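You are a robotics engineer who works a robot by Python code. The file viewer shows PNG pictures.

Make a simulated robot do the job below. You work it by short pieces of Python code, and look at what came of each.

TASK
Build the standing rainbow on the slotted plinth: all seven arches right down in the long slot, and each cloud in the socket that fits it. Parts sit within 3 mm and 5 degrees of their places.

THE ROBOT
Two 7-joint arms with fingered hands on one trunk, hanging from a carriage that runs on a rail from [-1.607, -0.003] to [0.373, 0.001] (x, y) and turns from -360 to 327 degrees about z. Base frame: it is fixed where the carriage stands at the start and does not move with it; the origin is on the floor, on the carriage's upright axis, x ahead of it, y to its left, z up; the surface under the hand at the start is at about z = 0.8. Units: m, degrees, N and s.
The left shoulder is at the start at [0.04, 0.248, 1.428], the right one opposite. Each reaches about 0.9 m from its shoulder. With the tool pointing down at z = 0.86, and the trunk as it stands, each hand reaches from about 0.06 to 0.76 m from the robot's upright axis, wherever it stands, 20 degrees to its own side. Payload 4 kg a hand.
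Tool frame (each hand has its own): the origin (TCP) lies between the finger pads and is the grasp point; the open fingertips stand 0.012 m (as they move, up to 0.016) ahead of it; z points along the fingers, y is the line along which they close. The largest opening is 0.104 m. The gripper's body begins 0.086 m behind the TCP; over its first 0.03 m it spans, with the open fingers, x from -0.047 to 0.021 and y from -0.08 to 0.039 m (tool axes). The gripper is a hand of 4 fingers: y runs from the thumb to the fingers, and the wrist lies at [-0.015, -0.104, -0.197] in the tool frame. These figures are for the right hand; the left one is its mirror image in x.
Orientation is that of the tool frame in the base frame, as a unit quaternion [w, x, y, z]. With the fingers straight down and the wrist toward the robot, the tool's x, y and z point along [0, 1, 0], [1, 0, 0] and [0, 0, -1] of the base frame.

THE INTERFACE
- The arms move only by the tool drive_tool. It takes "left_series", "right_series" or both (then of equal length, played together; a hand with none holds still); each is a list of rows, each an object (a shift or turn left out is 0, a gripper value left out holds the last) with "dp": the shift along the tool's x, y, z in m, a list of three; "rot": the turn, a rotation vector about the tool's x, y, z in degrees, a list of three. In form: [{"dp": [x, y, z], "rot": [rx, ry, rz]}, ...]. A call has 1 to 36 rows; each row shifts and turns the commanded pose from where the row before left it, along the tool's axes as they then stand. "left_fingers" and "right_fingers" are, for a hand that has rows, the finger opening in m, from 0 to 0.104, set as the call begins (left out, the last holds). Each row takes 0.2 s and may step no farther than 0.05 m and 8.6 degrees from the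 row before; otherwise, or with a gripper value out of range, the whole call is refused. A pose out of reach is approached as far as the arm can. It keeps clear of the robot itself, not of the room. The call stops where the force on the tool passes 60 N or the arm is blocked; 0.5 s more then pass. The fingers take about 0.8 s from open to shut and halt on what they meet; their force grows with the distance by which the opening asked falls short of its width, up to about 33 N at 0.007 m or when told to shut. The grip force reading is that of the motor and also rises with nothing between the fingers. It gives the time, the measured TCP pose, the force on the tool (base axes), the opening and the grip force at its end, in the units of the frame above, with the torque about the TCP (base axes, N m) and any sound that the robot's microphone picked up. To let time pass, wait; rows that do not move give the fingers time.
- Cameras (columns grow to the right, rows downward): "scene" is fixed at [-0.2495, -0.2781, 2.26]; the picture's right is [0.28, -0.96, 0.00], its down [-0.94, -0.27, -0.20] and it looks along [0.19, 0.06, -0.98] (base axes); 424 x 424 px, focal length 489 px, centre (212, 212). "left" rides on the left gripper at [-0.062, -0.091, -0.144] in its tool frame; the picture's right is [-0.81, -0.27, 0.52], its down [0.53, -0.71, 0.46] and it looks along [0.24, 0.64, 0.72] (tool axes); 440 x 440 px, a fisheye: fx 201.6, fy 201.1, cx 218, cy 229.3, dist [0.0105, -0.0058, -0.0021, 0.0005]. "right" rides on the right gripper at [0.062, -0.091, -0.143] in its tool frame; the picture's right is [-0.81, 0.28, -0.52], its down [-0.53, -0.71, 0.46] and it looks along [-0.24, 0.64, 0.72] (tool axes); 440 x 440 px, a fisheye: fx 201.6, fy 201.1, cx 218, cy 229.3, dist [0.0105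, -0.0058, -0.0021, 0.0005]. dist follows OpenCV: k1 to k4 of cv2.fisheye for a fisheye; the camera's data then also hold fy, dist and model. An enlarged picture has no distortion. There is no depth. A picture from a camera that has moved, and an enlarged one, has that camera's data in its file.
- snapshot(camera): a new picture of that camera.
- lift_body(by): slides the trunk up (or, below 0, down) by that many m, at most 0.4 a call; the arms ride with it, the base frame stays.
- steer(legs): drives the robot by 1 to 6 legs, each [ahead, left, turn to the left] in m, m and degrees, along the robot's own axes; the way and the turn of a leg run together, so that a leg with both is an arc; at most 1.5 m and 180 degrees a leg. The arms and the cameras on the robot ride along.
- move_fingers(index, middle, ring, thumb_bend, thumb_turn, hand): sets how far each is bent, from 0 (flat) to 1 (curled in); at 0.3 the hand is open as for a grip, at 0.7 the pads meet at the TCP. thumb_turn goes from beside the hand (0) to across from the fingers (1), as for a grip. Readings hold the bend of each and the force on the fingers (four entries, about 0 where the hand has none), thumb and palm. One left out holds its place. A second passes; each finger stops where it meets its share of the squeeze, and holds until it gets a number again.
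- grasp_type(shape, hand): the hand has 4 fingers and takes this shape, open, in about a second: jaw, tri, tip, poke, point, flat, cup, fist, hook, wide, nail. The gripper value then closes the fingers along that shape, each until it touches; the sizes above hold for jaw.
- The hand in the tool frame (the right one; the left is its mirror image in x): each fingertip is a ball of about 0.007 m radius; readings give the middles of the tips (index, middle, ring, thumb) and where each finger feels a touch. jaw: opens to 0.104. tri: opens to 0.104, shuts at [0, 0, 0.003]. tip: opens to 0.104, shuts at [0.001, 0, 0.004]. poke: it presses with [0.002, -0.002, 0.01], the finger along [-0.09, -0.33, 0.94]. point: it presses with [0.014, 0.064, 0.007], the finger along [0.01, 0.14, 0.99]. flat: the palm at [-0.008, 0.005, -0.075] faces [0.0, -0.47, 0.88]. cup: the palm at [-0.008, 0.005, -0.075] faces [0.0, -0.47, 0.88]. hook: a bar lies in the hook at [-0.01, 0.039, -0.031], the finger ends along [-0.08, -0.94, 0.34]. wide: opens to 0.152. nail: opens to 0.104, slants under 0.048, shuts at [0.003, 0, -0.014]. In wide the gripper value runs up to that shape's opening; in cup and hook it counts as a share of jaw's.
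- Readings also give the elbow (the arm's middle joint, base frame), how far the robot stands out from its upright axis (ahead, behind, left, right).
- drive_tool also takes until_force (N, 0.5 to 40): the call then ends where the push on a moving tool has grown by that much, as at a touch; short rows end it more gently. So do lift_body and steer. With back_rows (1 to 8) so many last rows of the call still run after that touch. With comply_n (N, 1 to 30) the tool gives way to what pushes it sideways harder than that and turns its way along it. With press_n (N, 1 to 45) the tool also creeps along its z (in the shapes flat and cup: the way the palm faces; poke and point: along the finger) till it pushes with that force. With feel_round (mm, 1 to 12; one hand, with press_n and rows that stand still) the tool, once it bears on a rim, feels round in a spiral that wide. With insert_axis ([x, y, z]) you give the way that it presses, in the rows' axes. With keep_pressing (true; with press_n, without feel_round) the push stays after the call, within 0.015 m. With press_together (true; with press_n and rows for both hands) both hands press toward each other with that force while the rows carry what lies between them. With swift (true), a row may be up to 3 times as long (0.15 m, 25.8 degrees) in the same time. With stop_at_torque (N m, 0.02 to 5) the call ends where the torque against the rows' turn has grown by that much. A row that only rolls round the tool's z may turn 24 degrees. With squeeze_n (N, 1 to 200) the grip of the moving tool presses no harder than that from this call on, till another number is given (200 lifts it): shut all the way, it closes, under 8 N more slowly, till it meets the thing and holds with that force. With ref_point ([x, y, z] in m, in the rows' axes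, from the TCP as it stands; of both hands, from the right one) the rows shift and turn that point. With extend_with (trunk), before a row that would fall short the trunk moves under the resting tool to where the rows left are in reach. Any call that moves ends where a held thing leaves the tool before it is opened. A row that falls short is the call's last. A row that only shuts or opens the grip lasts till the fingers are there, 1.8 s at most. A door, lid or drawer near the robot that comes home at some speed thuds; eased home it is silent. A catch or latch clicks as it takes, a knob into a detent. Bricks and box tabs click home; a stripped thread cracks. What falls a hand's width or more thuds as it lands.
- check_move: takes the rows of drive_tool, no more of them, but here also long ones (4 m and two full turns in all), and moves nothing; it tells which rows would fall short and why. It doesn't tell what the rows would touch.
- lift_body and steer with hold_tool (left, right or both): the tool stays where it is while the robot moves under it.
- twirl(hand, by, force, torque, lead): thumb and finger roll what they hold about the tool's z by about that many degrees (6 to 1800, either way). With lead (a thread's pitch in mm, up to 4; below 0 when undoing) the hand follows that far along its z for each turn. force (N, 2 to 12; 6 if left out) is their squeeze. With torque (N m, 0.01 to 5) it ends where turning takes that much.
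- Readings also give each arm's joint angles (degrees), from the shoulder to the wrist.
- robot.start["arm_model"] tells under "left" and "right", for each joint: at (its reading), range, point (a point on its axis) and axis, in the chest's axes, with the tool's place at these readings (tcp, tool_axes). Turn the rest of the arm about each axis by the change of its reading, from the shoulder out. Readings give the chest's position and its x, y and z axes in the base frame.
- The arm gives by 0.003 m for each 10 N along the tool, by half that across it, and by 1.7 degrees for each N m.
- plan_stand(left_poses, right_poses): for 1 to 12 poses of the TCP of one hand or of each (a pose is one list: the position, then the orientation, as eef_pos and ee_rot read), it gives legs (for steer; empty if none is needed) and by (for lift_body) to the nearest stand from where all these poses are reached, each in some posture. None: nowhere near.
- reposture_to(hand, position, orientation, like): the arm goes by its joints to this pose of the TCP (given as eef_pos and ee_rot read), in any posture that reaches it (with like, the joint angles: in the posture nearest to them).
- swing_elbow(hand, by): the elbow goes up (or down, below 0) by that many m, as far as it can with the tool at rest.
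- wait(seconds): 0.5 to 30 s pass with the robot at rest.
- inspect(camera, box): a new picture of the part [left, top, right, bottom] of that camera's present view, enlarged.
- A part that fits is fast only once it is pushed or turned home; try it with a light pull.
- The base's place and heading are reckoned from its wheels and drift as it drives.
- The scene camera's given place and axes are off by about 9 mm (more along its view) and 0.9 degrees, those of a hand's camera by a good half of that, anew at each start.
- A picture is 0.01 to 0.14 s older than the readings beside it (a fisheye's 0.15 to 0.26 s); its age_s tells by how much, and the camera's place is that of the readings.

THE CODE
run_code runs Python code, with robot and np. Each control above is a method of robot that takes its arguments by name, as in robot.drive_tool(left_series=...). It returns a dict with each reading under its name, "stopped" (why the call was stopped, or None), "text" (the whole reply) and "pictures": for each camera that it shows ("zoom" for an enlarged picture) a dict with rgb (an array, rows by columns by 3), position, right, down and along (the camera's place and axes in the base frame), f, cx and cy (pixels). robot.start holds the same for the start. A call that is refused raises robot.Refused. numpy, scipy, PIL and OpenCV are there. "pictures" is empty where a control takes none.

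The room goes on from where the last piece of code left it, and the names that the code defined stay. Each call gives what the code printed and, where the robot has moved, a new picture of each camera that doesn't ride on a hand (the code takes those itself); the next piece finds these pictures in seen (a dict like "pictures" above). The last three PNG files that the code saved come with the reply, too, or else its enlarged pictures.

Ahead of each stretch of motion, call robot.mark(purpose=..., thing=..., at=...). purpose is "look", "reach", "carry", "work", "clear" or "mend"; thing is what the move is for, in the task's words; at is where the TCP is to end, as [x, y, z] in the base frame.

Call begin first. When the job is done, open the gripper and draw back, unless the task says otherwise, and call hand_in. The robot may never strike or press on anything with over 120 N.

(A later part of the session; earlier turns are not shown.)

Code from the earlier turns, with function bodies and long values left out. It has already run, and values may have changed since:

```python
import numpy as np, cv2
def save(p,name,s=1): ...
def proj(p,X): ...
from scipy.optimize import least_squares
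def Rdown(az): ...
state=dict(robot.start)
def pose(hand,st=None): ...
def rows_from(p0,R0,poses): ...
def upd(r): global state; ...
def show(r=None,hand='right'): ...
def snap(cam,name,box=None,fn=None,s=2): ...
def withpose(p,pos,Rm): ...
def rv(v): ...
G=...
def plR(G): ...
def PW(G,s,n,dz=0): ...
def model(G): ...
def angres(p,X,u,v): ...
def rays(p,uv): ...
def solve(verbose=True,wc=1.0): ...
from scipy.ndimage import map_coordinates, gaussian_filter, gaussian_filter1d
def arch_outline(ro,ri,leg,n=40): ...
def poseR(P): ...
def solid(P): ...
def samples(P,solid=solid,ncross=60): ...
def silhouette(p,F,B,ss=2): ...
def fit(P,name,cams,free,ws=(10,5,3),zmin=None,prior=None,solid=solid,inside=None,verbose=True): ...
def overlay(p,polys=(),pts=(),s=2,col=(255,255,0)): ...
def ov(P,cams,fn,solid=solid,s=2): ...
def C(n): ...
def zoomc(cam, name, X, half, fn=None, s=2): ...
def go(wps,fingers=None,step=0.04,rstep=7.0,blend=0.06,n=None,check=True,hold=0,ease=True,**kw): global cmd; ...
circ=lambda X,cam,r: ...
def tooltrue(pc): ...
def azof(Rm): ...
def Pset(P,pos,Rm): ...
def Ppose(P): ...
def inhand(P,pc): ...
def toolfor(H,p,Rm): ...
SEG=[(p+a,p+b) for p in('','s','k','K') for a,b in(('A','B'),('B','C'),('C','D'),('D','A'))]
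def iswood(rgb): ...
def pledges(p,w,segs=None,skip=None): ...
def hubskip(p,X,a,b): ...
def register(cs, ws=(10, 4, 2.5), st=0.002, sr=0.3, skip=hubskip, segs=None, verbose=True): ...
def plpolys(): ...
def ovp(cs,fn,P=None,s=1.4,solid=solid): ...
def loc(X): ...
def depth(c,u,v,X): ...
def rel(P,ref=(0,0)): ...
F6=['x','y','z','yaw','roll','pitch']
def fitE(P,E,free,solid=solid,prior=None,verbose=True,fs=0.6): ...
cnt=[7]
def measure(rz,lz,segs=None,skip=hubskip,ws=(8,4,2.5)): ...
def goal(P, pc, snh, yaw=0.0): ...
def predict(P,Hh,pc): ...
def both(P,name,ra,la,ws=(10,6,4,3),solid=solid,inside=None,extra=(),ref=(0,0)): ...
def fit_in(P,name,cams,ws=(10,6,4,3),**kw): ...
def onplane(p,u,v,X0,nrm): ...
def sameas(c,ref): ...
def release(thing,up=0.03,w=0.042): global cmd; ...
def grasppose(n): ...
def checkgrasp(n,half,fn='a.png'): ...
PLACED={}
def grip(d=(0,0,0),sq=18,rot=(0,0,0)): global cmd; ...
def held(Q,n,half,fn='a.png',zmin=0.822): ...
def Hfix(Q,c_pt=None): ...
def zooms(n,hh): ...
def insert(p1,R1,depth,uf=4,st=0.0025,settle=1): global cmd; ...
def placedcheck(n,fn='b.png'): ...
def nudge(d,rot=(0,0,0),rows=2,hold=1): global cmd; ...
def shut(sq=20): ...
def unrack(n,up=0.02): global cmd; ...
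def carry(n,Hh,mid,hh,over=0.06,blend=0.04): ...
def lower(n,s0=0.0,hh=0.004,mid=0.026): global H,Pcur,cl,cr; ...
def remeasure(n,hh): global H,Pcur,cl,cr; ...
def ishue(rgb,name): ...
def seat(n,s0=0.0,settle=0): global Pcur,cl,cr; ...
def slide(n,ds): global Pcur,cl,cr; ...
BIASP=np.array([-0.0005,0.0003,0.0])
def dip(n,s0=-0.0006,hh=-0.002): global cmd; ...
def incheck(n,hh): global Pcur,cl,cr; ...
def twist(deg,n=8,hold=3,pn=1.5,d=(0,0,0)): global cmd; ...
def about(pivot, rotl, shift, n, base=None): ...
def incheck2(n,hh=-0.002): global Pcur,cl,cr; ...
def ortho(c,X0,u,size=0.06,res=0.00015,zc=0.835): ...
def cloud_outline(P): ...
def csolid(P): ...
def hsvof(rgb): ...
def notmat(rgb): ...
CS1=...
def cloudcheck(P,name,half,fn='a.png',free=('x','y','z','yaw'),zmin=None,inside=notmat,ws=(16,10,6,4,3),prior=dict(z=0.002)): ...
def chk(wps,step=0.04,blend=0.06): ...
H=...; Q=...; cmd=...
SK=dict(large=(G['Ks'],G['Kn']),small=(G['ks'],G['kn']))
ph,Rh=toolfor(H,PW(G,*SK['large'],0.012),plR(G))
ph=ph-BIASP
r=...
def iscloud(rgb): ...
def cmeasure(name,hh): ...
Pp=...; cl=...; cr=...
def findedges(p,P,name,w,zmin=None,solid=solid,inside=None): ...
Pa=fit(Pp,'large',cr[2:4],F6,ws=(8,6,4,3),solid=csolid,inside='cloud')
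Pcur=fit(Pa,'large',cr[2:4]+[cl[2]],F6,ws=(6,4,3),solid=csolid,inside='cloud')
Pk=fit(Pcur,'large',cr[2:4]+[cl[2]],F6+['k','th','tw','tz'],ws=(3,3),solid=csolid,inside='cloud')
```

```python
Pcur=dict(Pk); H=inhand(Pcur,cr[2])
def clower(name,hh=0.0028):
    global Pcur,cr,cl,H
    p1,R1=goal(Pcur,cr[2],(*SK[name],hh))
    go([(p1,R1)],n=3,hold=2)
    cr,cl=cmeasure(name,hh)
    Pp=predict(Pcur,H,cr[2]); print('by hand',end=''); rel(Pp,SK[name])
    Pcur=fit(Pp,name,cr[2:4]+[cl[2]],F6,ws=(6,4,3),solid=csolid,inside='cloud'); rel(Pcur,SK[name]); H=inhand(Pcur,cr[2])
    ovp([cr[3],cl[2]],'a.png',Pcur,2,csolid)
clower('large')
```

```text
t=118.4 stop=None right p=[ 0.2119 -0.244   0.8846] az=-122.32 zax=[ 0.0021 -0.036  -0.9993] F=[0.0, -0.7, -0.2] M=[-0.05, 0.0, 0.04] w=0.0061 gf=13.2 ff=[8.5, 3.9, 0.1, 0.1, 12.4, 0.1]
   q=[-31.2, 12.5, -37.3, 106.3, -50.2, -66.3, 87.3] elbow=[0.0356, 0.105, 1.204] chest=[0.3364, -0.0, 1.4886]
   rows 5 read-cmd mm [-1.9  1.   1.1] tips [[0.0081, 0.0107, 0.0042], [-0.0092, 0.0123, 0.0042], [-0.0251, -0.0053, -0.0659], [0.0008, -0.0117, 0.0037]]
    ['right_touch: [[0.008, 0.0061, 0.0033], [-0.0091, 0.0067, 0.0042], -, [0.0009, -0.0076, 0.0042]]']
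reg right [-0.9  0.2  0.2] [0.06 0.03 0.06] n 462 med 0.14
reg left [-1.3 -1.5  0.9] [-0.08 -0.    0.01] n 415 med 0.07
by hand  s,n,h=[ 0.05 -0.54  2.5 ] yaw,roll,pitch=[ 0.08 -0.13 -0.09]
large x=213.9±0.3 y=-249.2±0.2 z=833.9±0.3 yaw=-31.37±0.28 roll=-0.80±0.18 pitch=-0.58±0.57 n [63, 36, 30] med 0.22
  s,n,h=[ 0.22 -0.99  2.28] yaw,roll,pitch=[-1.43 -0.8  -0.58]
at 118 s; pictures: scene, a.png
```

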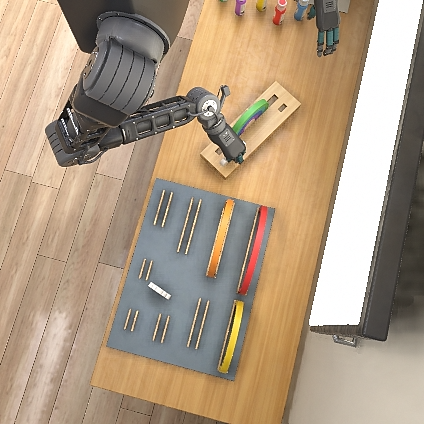

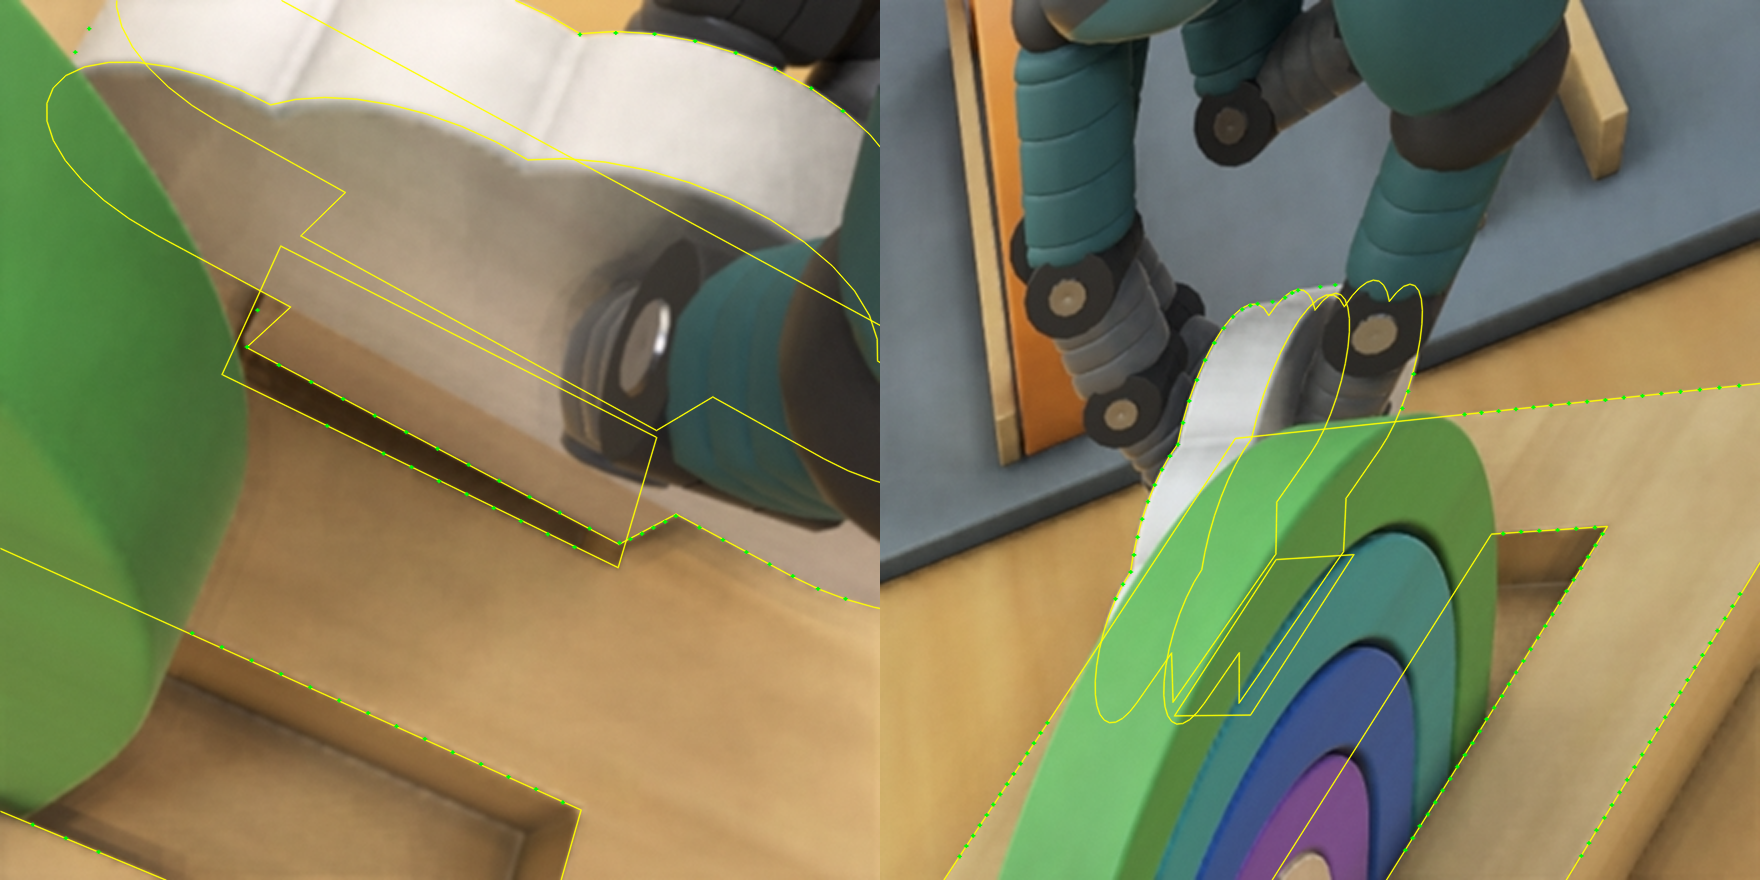

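```python
def cseat(name,yaw=0.3,ds=0.0,dn=0.0):
    global Pcur,cr,cl
    l=loc(Ppose(Pcur)[0]); hh=max(min(l[2],0.003),0.0022)
    p1,R1=goal(Pcur,cr[2],(SK[name][0]+ds,SK[name][1]+dn,hh),yaw)
    r=insert(p1,R1,hh+0.012+0.003,uf=3,settle=0)
    cr,cl=cmeasure(name,-0.01)
    Pp=predict(Pcur,H,cr[2]); print('by hand',end=''); rel(Pp,SK[name])
    Pcur=fit(Pp,name,cr[2:4]+[cl[2]],F6,ws=(8,6,4,3),solid=csolid,inside='cloud',zmin=G['pz']+0.002); rel(Pcur,SK[name]); PLACED[name]=Pcur
    ovp([cr[3],cl[2]],'a.png',Pcur,2,csolid); save(cr[2],'b.png',2)
cseat('large')
```

```text
t=120.7 stop=stopped in row 8 (right hand): the force on the tool changed by as much as was asked; the commanded pose now lies on the row's line, as far along as the tool got right p=[ 0.2131 -0.2449  0.8697] az=-120.64 zax=[-0.0014 -0.0204 -0.9998] F=[-0.9, 1.3, 0.8] M=[-0.01, -0.05, -0.02] w=0.0058 gf=13.5 ff=[8.3, 4.2, 0.0, 0.1, 12.6, 0.0]
   q=[-30.2, 12.4, -37.2, 103.8, -49.4, -64.6, 86.7] elbow=[0.036, 0.1016, 1.1985] chest=[0.3358, 0.0002, 1.4873]
   went down 14.9 rows 8 [[0.0075, 0.0058, 0.004], [-0.0092, 0.0067, 0.0043], None, [-0.0013, -0.0071, 0.0034]] []
reg right [-0.3 -0.8  0.1] [-0.02 -0.05  0.08] n 427 med 0.14
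reg left [-0.9 -1.3  0.6] [-0.09  0.02  0.03] n 423 med 0.11
by hand  s,n,h=[  0.61  -0.11 -11.57] yaw,roll,pitch=[ 0.23 -0.18 -0.01]
large x=214.9±0.9 y=-248.3±0.4 z=820.4±0.5 yaw=-28.87±0.44 roll=0.12±0.55 pitch=-0.33±0.79 n [29, 10, 19] med 0.21
  s,n,h=[  0.59   0.25 -11.18] yaw,roll,pitch=[ 1.07  0.12 -0.33]
at 121 s; pictures: scene, a.png, b.png
```

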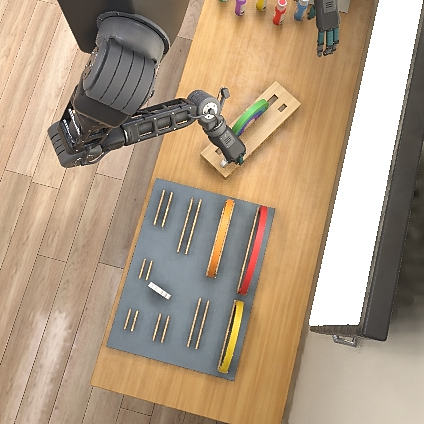

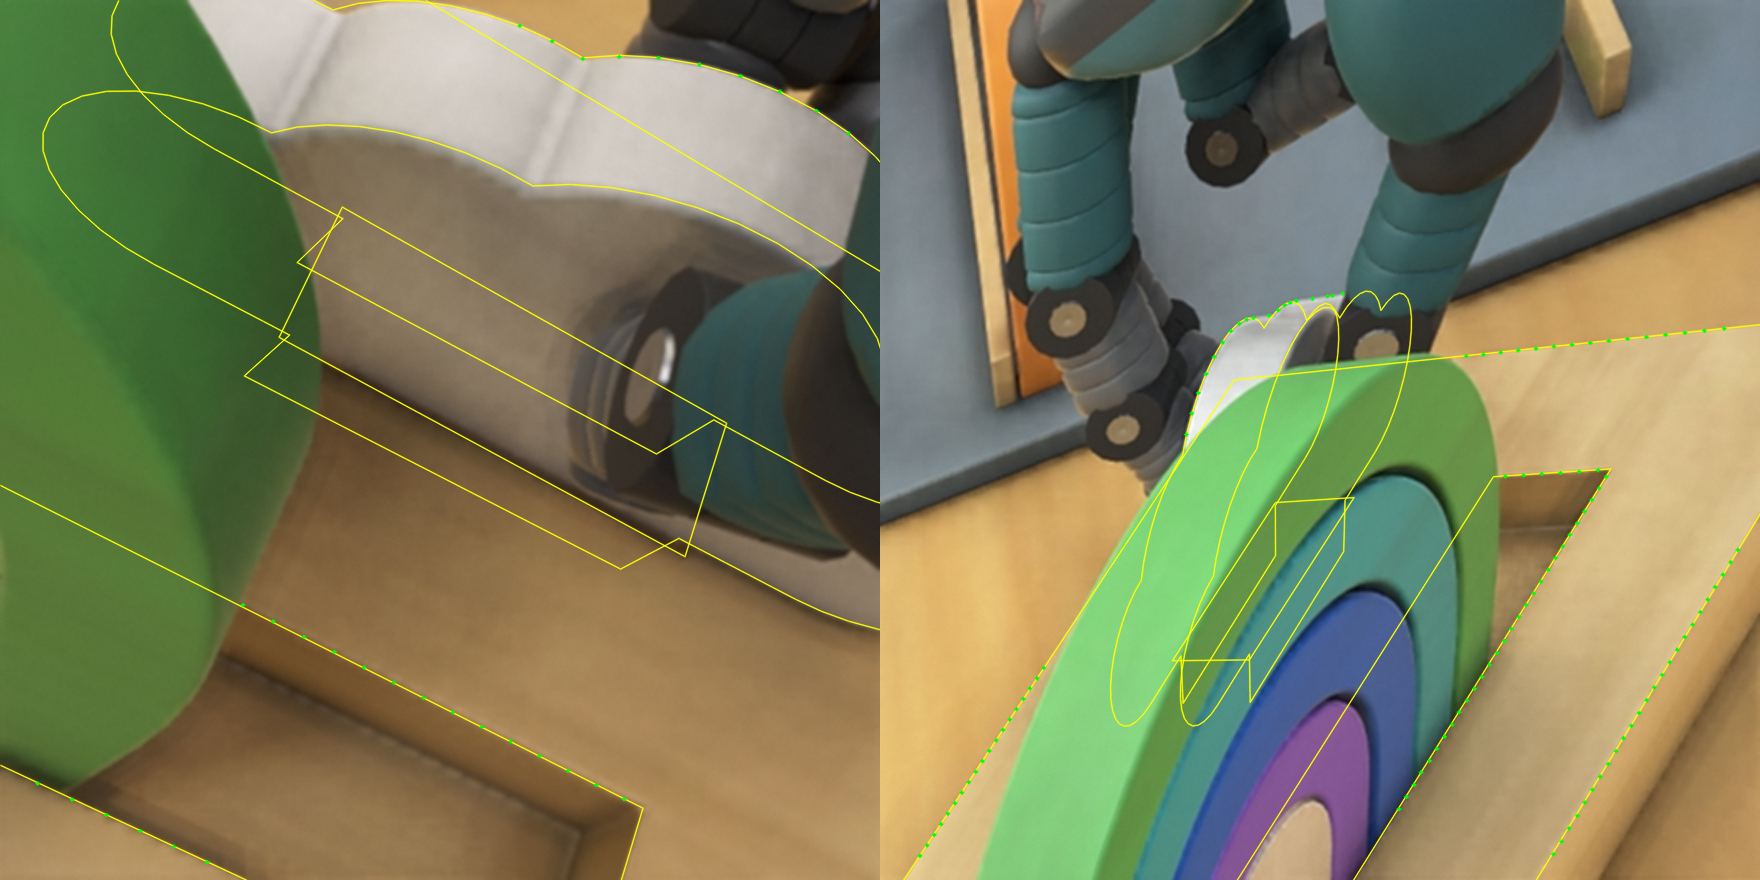

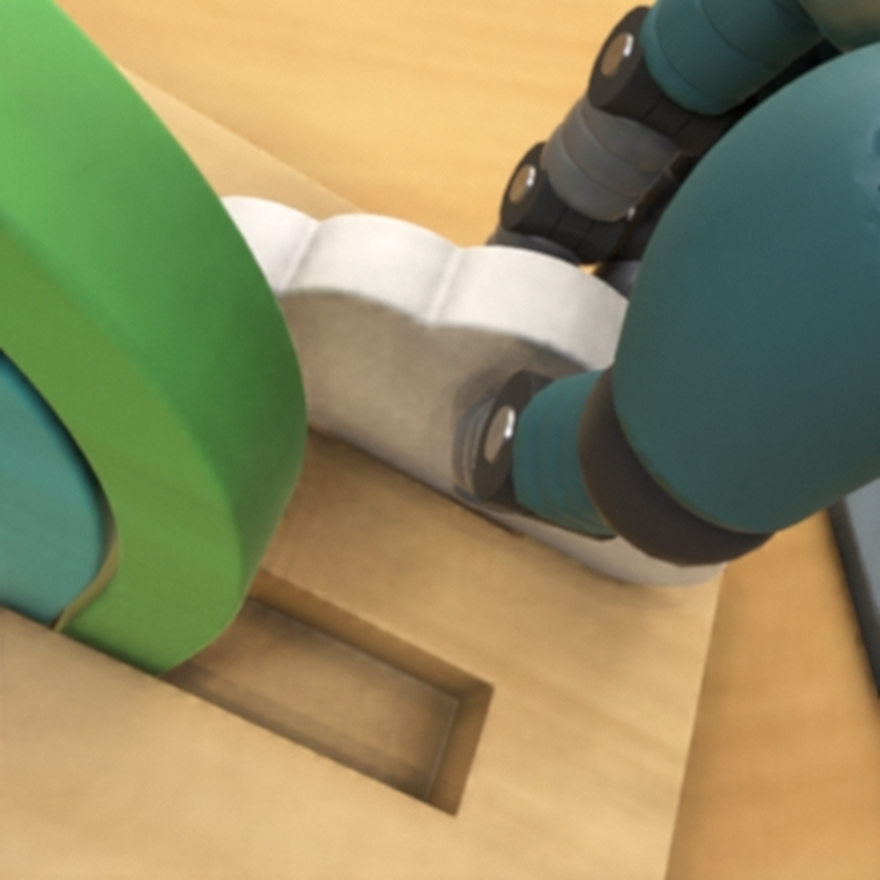

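```python
release('large cloud',up=0.04,w=0.032)
CS=dict(CS1,x=-0.2335,y=-0.1455,yaw=np.radians(71),th=0.0132)
Rg=Rdown(-199); pg=np.array([CS['x'],CS['y'],0.806+0.037])+Rg[:,1]*(-0.0015)
robot.mark(purpose='reach',thing='small cloud',at=[float(v) for v in pg])
cands=[[(cmd[0]+[-0.02,0,0.07],Rdown(-122)),((x,y,z_),Rdown(a)),(pg+[0.0,-0.005,0.085],Rg),(pg,Rg)] for x,y,z_,a in[(-0.05,-0.2,0.99,-160),(-0.05,-0.25,1.0,-150),(-0.1,-0.28,1.0,-150)]]
ok=[cd for cd in cands if 'every' in chk(cd)[0]]; print(len(ok))
if ok:
    r=go(ok[0],hold=2,fingers=0.04)
    Q,H,c=cloudcheck(CS,'small',52)
    cnt[0]+=1
    snap('scene','Spl2',[190,75,310,195],'b.png')
```

```text
t=123.0 stop=None right p=[ 0.2132 -0.2443  0.9094] az=-120.64 zax=[-0.0014 -0.0204 -0.9998] F=[-0.7, 0.5, -0.1] M=[-0.02, 0.01, -0.02] w=0.033 gf=0.0 ff=[0.1, 0.0, 0.1, 0.0, 0.1, 0.0]
   q=[-32.7, 13.1, -37.1, 111.8, -48.6, -68.5, 82.1] elbow=[0.0343, 0.1143, 1.2065] chest=[0.3357, 0.0003, 1.4874]
[]
3
t=127.0 stop=None right p=[-0.2317 -0.1441  0.8425] az=160.78 zax=[-0.0012  0.0016 -1.    ] F=[0.0, 0.4, 0.0] M=[0.0, -0.03, 0.01] w=0.0401 gf=0.1 ff=[0.0, 0.1, 0.1, 0.0, 0.0, 0.0]
   q=[-35.2, 15.8, 19.5, 92.2, -13.7, -68.9, 105.5] elbow=[-0.0114, 0.1145, 1.2168] chest=[0.3357, 0.0002, 1.4872]
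   rows 20 read-cmd mm [ 0.4  1.9 -0.5] tips [[0.0089, 0.027, 0.0044], [-0.0086, 0.027, 0.0045], [-0.0247, -0.0071, -0.0558], [0.0, -0.0284, 0.0022]]
small x=-232.7±0.5 y=-144.8±0.3 z=805.8±1.1 yaw=70.93±0.54 n [51] med 0.26
in tool [-1.   0.8 36.2] [ 0.02 -0.14  0.03] true-cmd [-0.2 -0.1 -1. ]
at 127 s; pictures: scene, a.png, b.png
```

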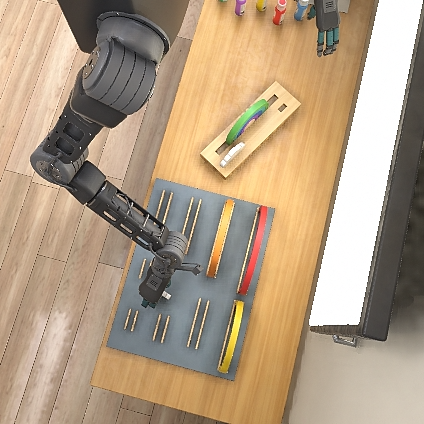

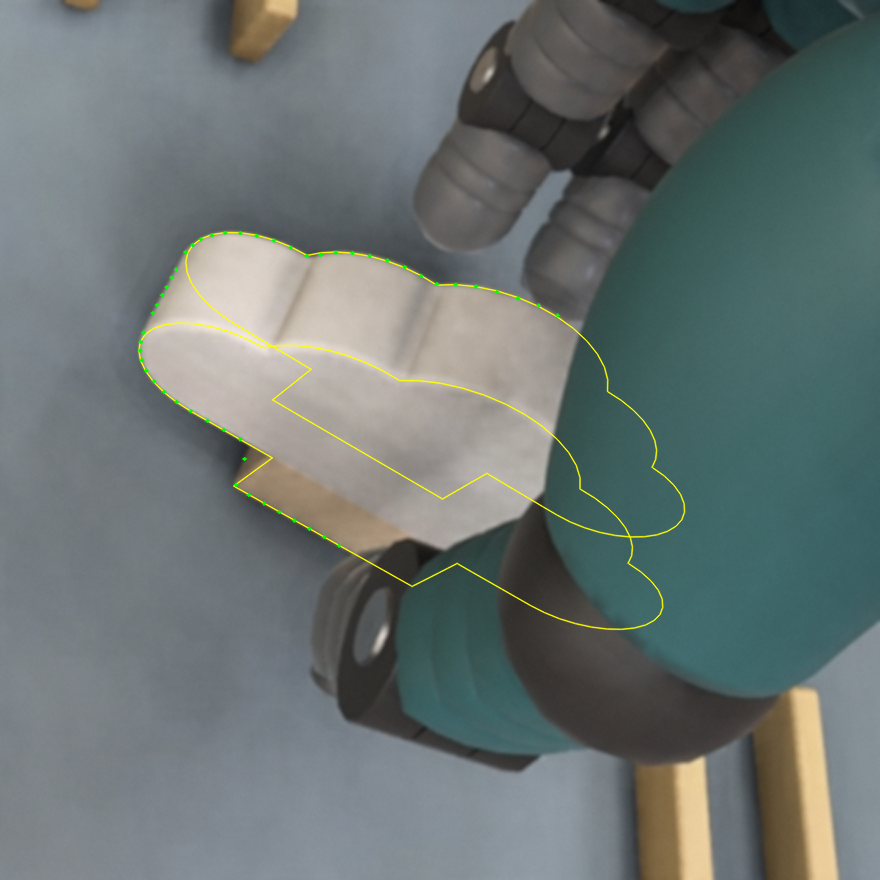

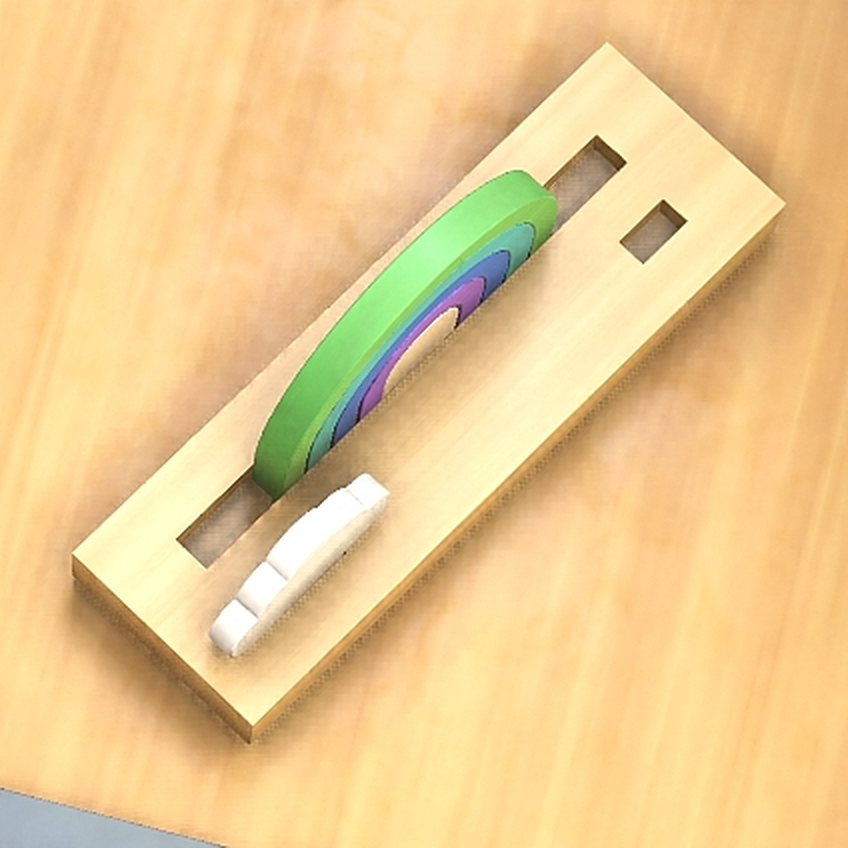

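```python
shut(11)
if state['right_finger forces'][4]<9: upd(robot.wait(seconds=0.6)); print(state['right_finger forces'],state['right_touch'])
Q,H,c=cloudcheck(Q,'small',52,free=F6,prior=dict(z=0.002,pitch=0.03,roll=0.03))
```

```text
t=128.7 stop=None right p=[-0.2316 -0.1442  0.8428] az=160.88 zax=[-0.0012  0.0016 -1.    ] F=[0.5, 1.0, 0.6] M=[0.04, -0.02, -0.04] w=0.0104 gf=10.9 ff=[2.8, 3.2, 0.0, 0.1, 6.1, 0.0]
   q=[-35.2, 15.8, 19.5, 92.2, -13.7, -68.9, 105.5] elbow=[-0.0114, 0.1145, 1.2168] chest=[0.3358, 0.0002, 1.4871]
    [[0.0089, 0.0062, 0.004], [-0.0088, 0.0056, 0.0038], None, [0.0007, -0.0081, 0.002]] [0.23, 0.27, 0.21]
[4.9, 5.4, 0.0, 0.1, 10.3, 0.1] [[0.0076, 0.0056, 0.0031], [-0.0085, 0.0053, 0.0044], None, [-0.0002, -0.0083, 0.0025]]
small x=-232.3±0.6 y=-144.4±0.7 z=805.8±1.3 yaw=68.61±1.02 roll=-0.48±0.64 pitch=0.54±1.32 n [53] med 0.27
in tool [-1.8  0.6 36.5] [ 0.5  -0.65 -2.31] true-cmd [-0.1 -0.4 -0.7]
at 129 s; pictures: scene, a.png
```

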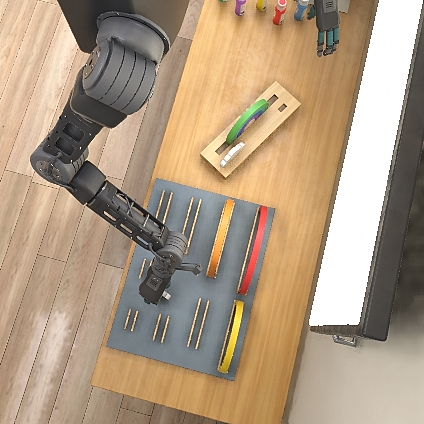

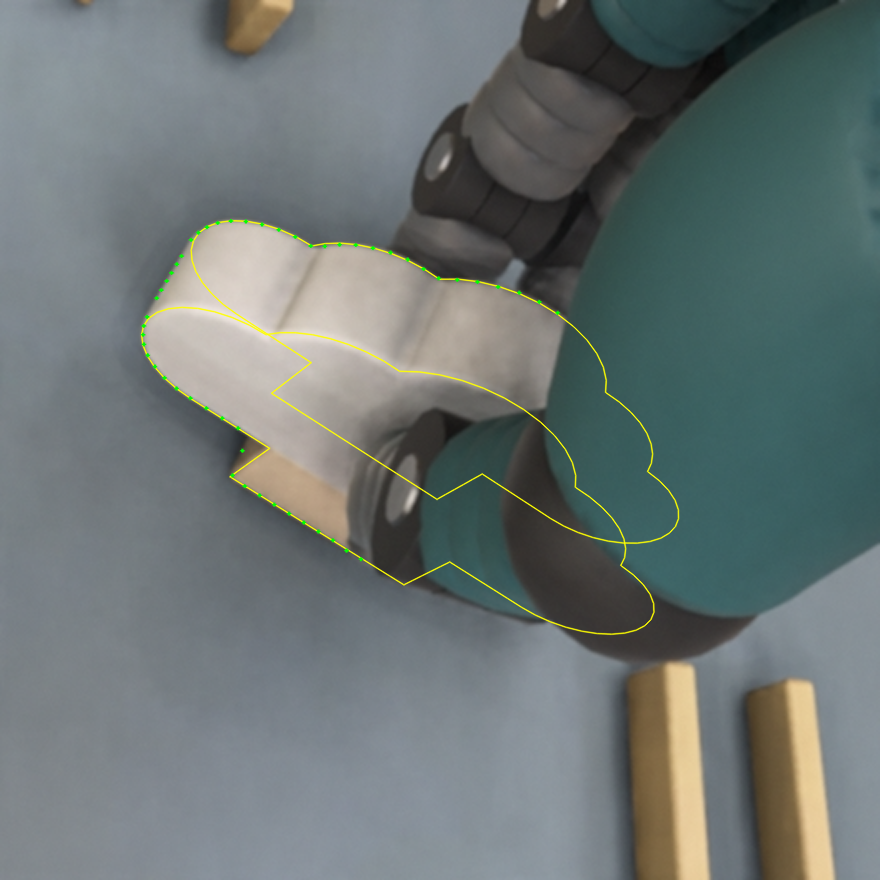

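```python
ph,Rh=toolfor(H,PW(G,*SK['small'],0.012),plR(G)); ph=ph-BIASP
robot.mark(purpose='carry',thing='small cloud',at=[float(v) for v in ph-[0,0,0.024]])
cands=[[(cmd[0]+[0.005,0,0.085],cmd[1]),((x,y,z_),Rdown(a)),((0.3,-0.3,1.0),Rdown(-120)),(ph+[0,0,0.1],Rh),(ph,Rh)] for x,y,z_,a in[(-0.06,-0.2,1.01,-155),(-0.05,-0.24,1.015,-150),(-0.1,-0.28,1.02,-150)]]
for cd in cands: print(chk(cd,blend=0.05))
ok=[cd for cd in cands if 'every' in chk(cd,blend=0.05)[0]]
if ok:
    r=go(ok[0],hold=2,blend=0.05)
    cr,cl=cmeasure('small',0.012)
    Pp=predict(Q,H,cr[2]); print('by hand',end=''); rel(Pp,SK['small'])
    Pa=fit(Pp,'small',cr[2:4],F6,ws=(10,6,4,3),solid=csolid,inside='cloud'); rel(Pa,SK['small'])
    Pcur=fit(Pa,'small',cr[2:4]+[cl[2]],F6,ws=(8,6,4,3),solid=csolid,inside='cloud'); rel(Pcur,SK['small'])
    ovp([cr[3],cl[2]],'a.png',Pcur,2,csolid)
```

```text
('every row is in reach', 26)
('every row is in reach', 26)
('every row is in reach', 27)
t=135.2 stop=None right p=[ 0.4132 -0.3612  0.8783] az=-117.88 zax=[-0.0141  0.0014 -0.9999] F=[0.0, 0.1, 0.0] M=[0.0, 0.0, -0.03] w=0.0084 gf=11.1 ff=[5.0, 5.3, 0.0, 0.1, 10.3, 0.0]
   q=[16.1, -3.6, -73.5, 69.0, -22.2, -85.3, 103.0] elbow=[0.1388, -0.1371, 1.1812] chest=[0.3358, 0.0003, 1.487]
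   rows 28 read-cmd mm [ 0.4  0.3 -1.8] tips [[0.008, 0.0101, 0.004], [-0.0097, 0.0098, 0.004], [-0.0246, -0.0051, -0.0656], [-0.0002, -0.0134, 0.0034]]
    ['right_touch: [[0.0086, 0.0065, 0.0043], [-0.0094, 0.0058, 0.0045], -, [0.0002, -0.0092, 0.002]]']
reg right [-0.5 -2.2  1.2] [-0.01 -0.05 -0.02] n 349 med 0.15
reg left [-1.4 -1.4  1.4] [-0.12 -0.08  0.02] n 310 med 0.14
by hand  s,n,h=[-0.78 -0.98 10.48] yaw,roll,pitch=[-0.22  0.2   0.03]
small x=409.2±0.7 y=-360.2±0.4 z=842.6±1.5 yaw=-29.27±0.59 roll=1.44±0.56 pitch=1.56±0.72 n [53, 54] med 0.34
  s,n,h=[-0.98  0.34 10.95] yaw,roll,pitch=[0.67 1.44 1.56]
small x=408.9±0.4 y=-360.4±0.2 z=841.9±0.6 yaw=-29.33±0.48 roll=1.72±0.30 pitch=1.36±0.63 n [54, 54, 66] med 0.28
  s,n,h=[-1.18  0.02 10.27] yaw,roll,pitch=[0.6  1.72 1.36]
at 135 s; pictures: scene, a.png
```

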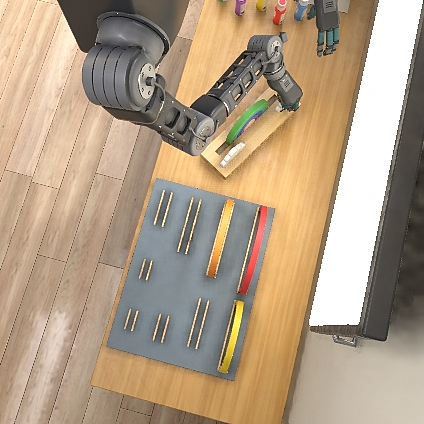

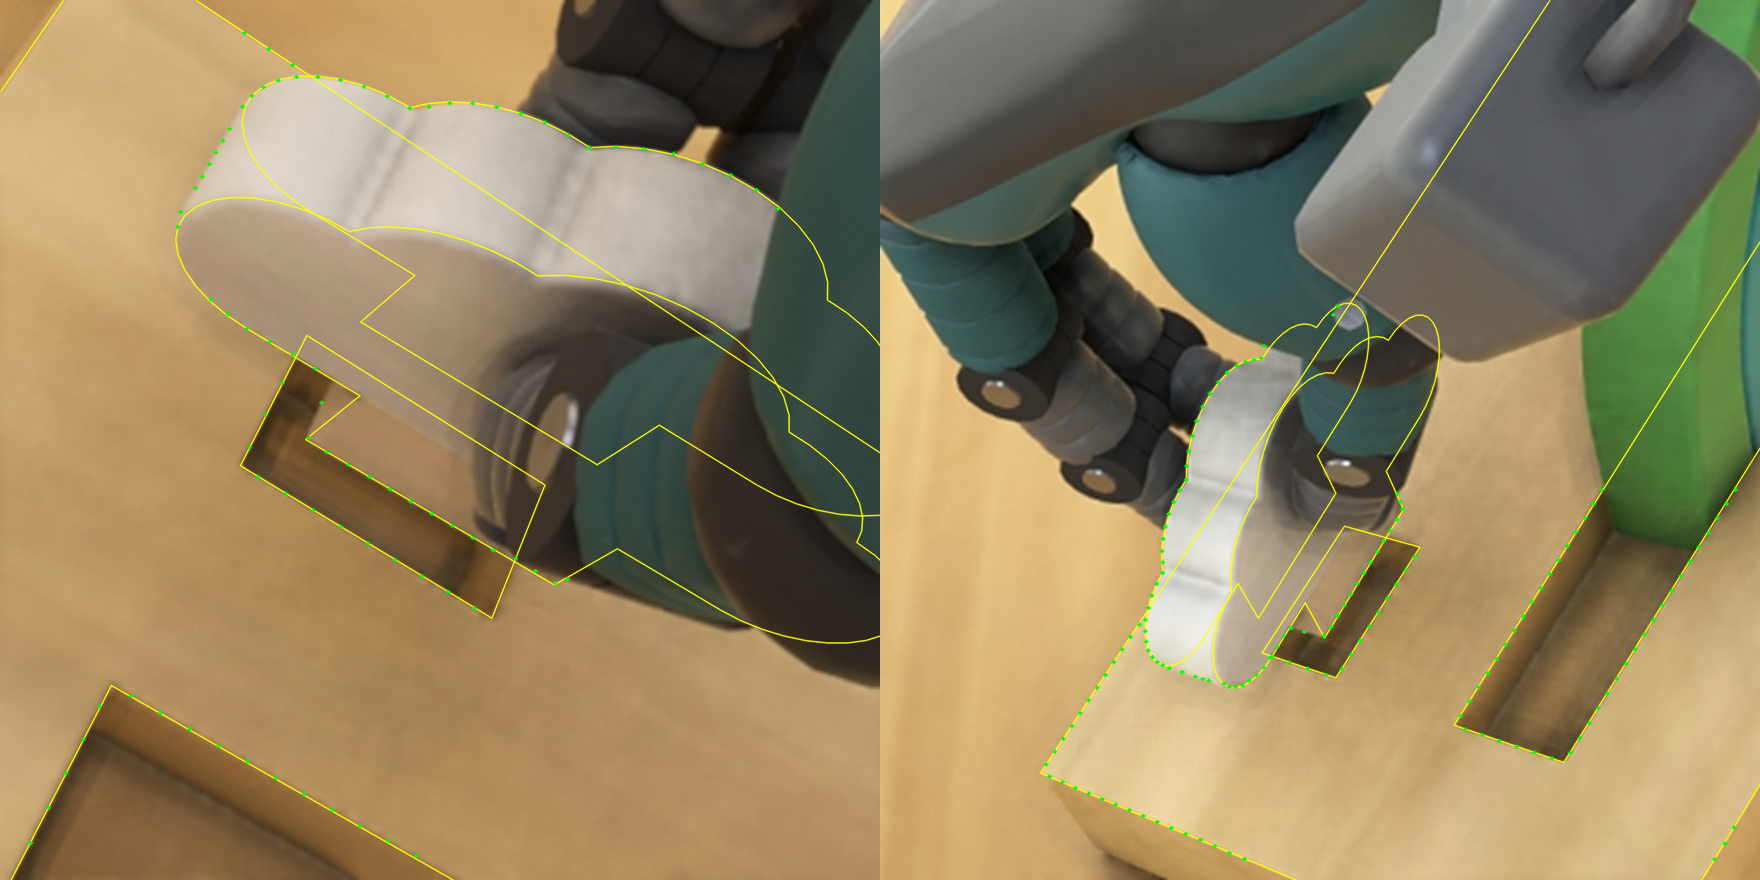

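```python
H=inhand(Pcur,cr[2]); clower('small')
```

```text
t=136.4 stop=None right p=[ 0.4136 -0.3593  0.8725] az=-118.39 zax=[-0.0059 -0.0315 -0.9995] F=[-0.2, 0.4, 1.1] M=[-0.02, 0.02, 0.03] w=0.0084 gf=11.0 ff=[5.0, 5.3, 0.1, 0.0, 10.4, 0.0]
   q=[19.0, -3.2, -79.1, 67.3, -19.4, -85.1, 108.9] elbow=[0.135, -0.1506, 1.1865] chest=[0.3358, 0.0002, 1.4874]
   rows 5 read-cmd mm [-0.   1.4 -0.1] tips [[0.008, 0.0101, 0.004], [-0.0097, 0.0098, 0.004], [-0.0246, -0.0051, -0.0656], [-0.0002, -0.0134, 0.0034]]
    ['right_touch: [[0.0072, 0.0059, 0.0047], [-0.009, 0.0051, 0.0036], -, [0.0001, -0.0092, 0.0029]]']
reg right [-2.1  0.3  0.6] [-0.18 -0.04  0.01] n 329 med 0.15
reg left [-1.6 -1.2  1.4] [-0.07 -0.09  0.04] n 300 med 0.12
by hand  s,n,h=[-0.32  0.83  3.53] yaw,roll,pitch=[ 0.12  0.15 -0.04]
small x=409.8±0.3 y=-360.3±0.2 z=834.6±0.6 yaw=-30.02±0.42 roll=0.36±0.33 pitch=0.60±0.48 n [47, 48, 65] med 0.36
  s,n,h=[-0.46  0.56  2.99] yaw,roll,pitch=[-0.08  0.36  0.6 ]
at 136 s; pictures: scene, a.png
```

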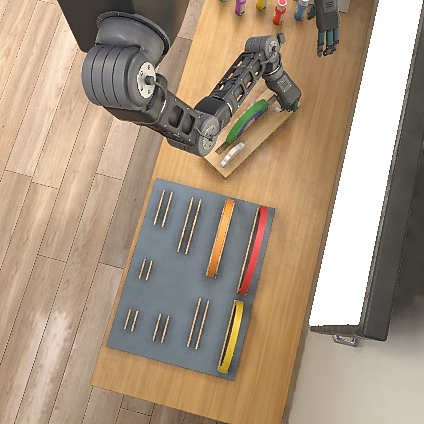

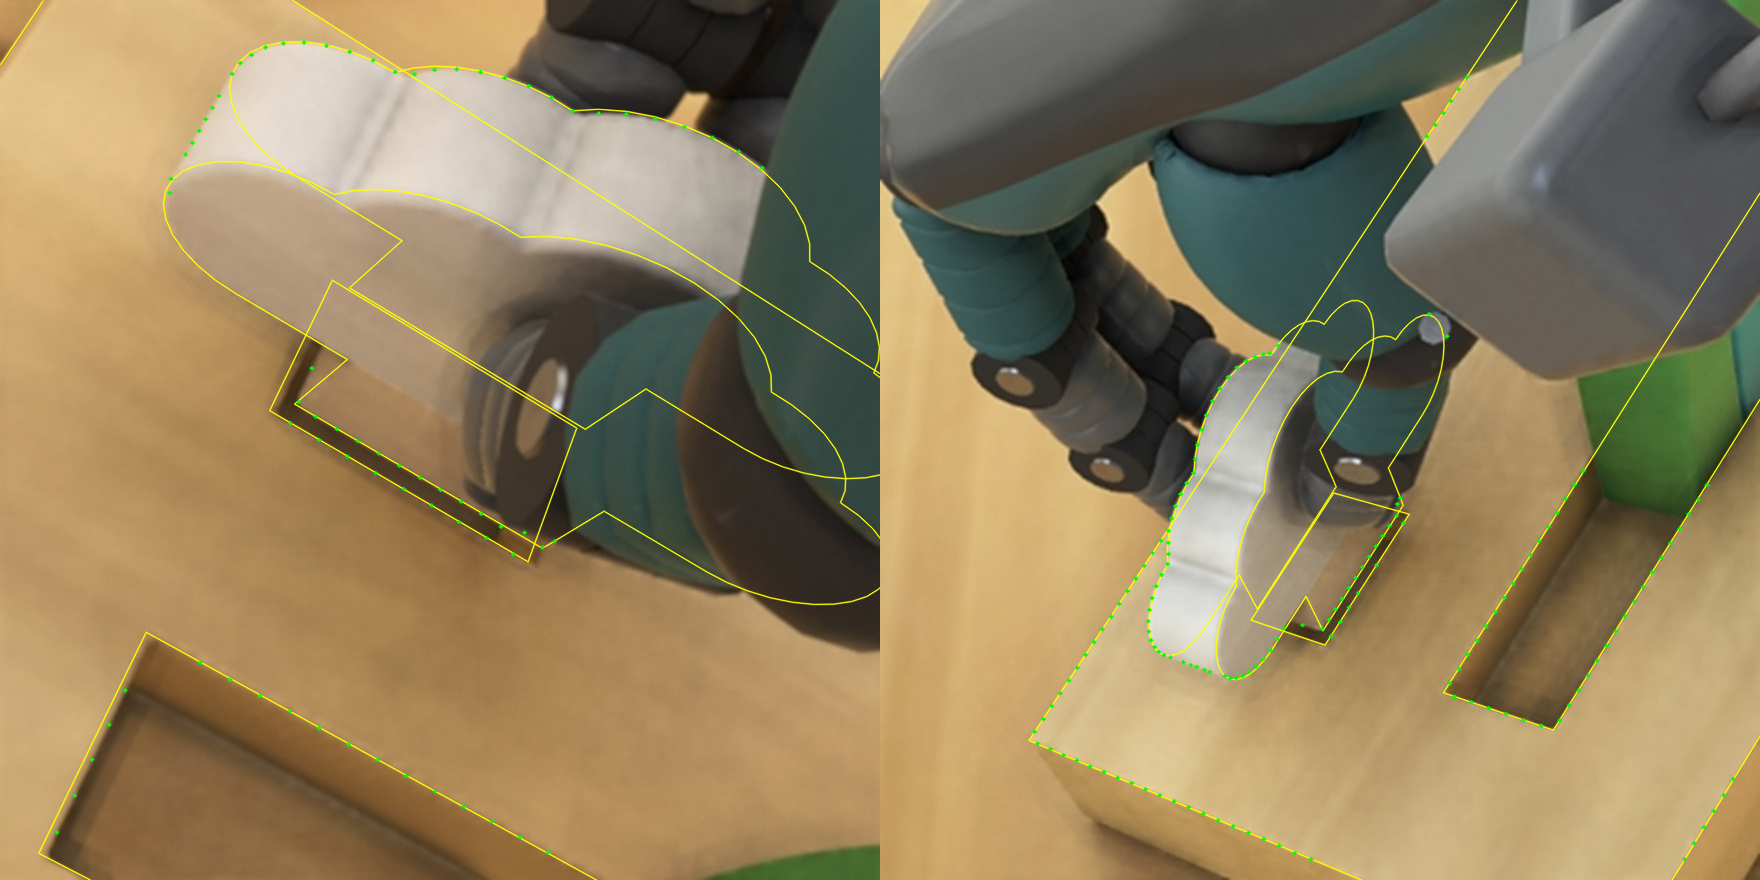

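```python
def register(cs,ws=(10,4,2.5),st=0.003,sr=0.3,skip=hubskip,segs=None,verbose=True):
    c0=cs[0]; pos0=np.array(c0['position']); R0=np.c_[c0['right'],c0['down'],c0['along']]; x=np.zeros(6); M=model(G)
    mk=lambda x:[withpose(c,pos0+x[:3],rv(x[3:])@R0) for c in cs]
    for c in cs: c.setdefault('_im',gaussian_filter(np.float32(c['rgb']),(0.7,0.7,0)))
    for w in (max(ws[0],10),7,)+tuple(ws[1:]):
        E=[pledges(c,w,segs,skip) for c in mk(x)]
        def res(x):
            out=[]
            for c,Ee in zip(mk(x),E):
                for a,b,uv in Ee:
                    ab=proj(c,np.array([M[a],M[b]])); t=ab[1]-ab[0]; t/=np.linalg.norm(t); out+=list((uv-ab[0])@np.array([-t[1],t[0]]))
            return np.r_[out,x[:3]/st,x[3:]/np.radians(sr)]
        s=least_squares(res,x,x_scale=0.001,loss='soft_l1' if w>3 else 'cauchy',f_scale=1.5 if w>6 else 0.5); x=s.x
    out=mk(x); ends=[]
    for c,Ee in zip(out,E):
        c['_pe']=Ee
        for a,b,uv in Ee:
            if a[-1] in 'AC':
                ab=proj(c,np.array([M[a],M[b]])); t=ab[1]-ab[0]; t/=np.linalg.norm(t); ends.append(f"{a}:{np.mean((uv-ab[0])@np.array([-t[1],t[0]])):.1f}")
    if verbose: print('reg',c0['cam'],np.round(x[:3]*1000,1),np.round(np.degrees(x[3:]),2),'n',len(s.fun),'med',np.round(np.median(np.abs(s.fun)),2),'ends',' '.join(ends))
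    return out,x
cr,_=register(cr); cl,_=register(cl)
Pp=predict(Pcur,H,cr[2]); print('by hand',end=''); rel(Pp,SK['small'])
Pcur=fit(Pp,'small',cr[2:4]+[cl[2]],F6,ws=(6,4,3),solid=csolid,inside='cloud'); rel(Pcur,SK['small']); H=inhand(Pcur,cr[2])
ovp([cr[3],cr[1]],'a.png',Pcur,2,csolid)
```

```text
reg right [-0.  -0.   0.1] [ 0.01 -0.02  0.  ] n 329 med 0.15 ends C:-0.0 sC:0.3 A:-0.1 sA:2.1 A:2.2 sA:2.3 sA:3.6 C:-0.0 sC:0.3
reg left [-0.2  0.   0.2] [ 0.01 -0.04  0.01] n 300 med 0.11 ends A:-0.0 sA:0.2 A:-0.0 sA:0.1
by hand  s,n,h=[-0.46  0.57  3.02] yaw,roll,pitch=[-0.08  0.38  0.59]
small x=409.8±0.3 y=-360.3±0.2 z=834.6±0.6 yaw=-30.03±0.43 roll=0.39±0.34 pitch=0.61±0.48 n [47, 48, 65] med 0.36
  s,n,h=[-0.47  0.55  2.99] yaw,roll,pitch=[-0.09  0.39  0.61]
at 136 s; pictures: a.png
```

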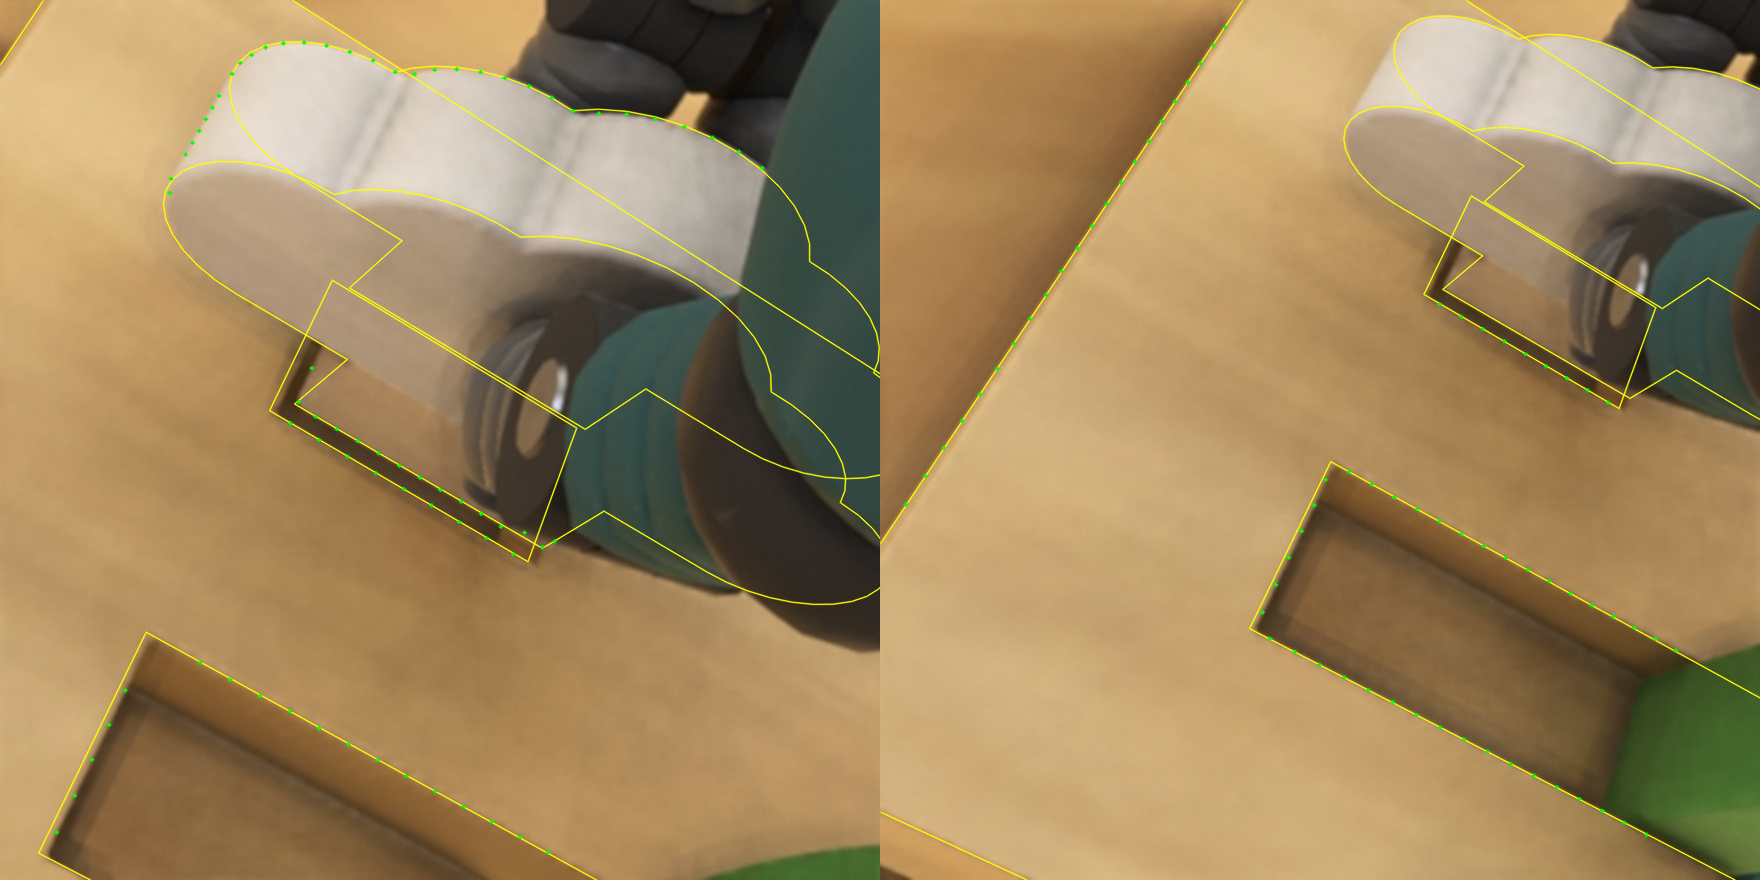

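```python
cr,_=register(cr,segs=[s for s in SEG if s!=('A','B')])
Pp=predict(Pcur,H,cr[2]); print('by hand',end=''); rel(Pp,SK['small'])
Pcur=fit(Pp,'small',cr[2:4]+[cl[2]],F6,ws=(6,4,3),solid=csolid,inside='cloud'); rel(Pcur,SK['small']); H=inhand(Pcur,cr[2])
ovp([cr[3],cl[2]],'a.png',Pcur,2,csolid)
```

```text
reg right [ 0.  -0.8  1. ] [ 0.21 -0.19  0.03] n 302 med 0.12 ends C:-0.0 sC:0.4 sA:-0.3 sA:-0.1 sA:0.4 C:-0.0 sC:0.3
by hand  s,n,h=[0.21 0.74 3.41] yaw,roll,pitch=[-0.06  0.66  0.54]
small x=411.1±0.3 y=-360.1±0.2 z=836.4±0.5 yaw=-29.67±0.37 roll=0.13±0.28 pitch=0.14±0.44 n [47, 48, 65] med 0.31
  s,n,h=[0.54 1.39 4.76] yaw,roll,pitch=[0.27 0.13 0.14]
at 136 s; pictures: a.png
```

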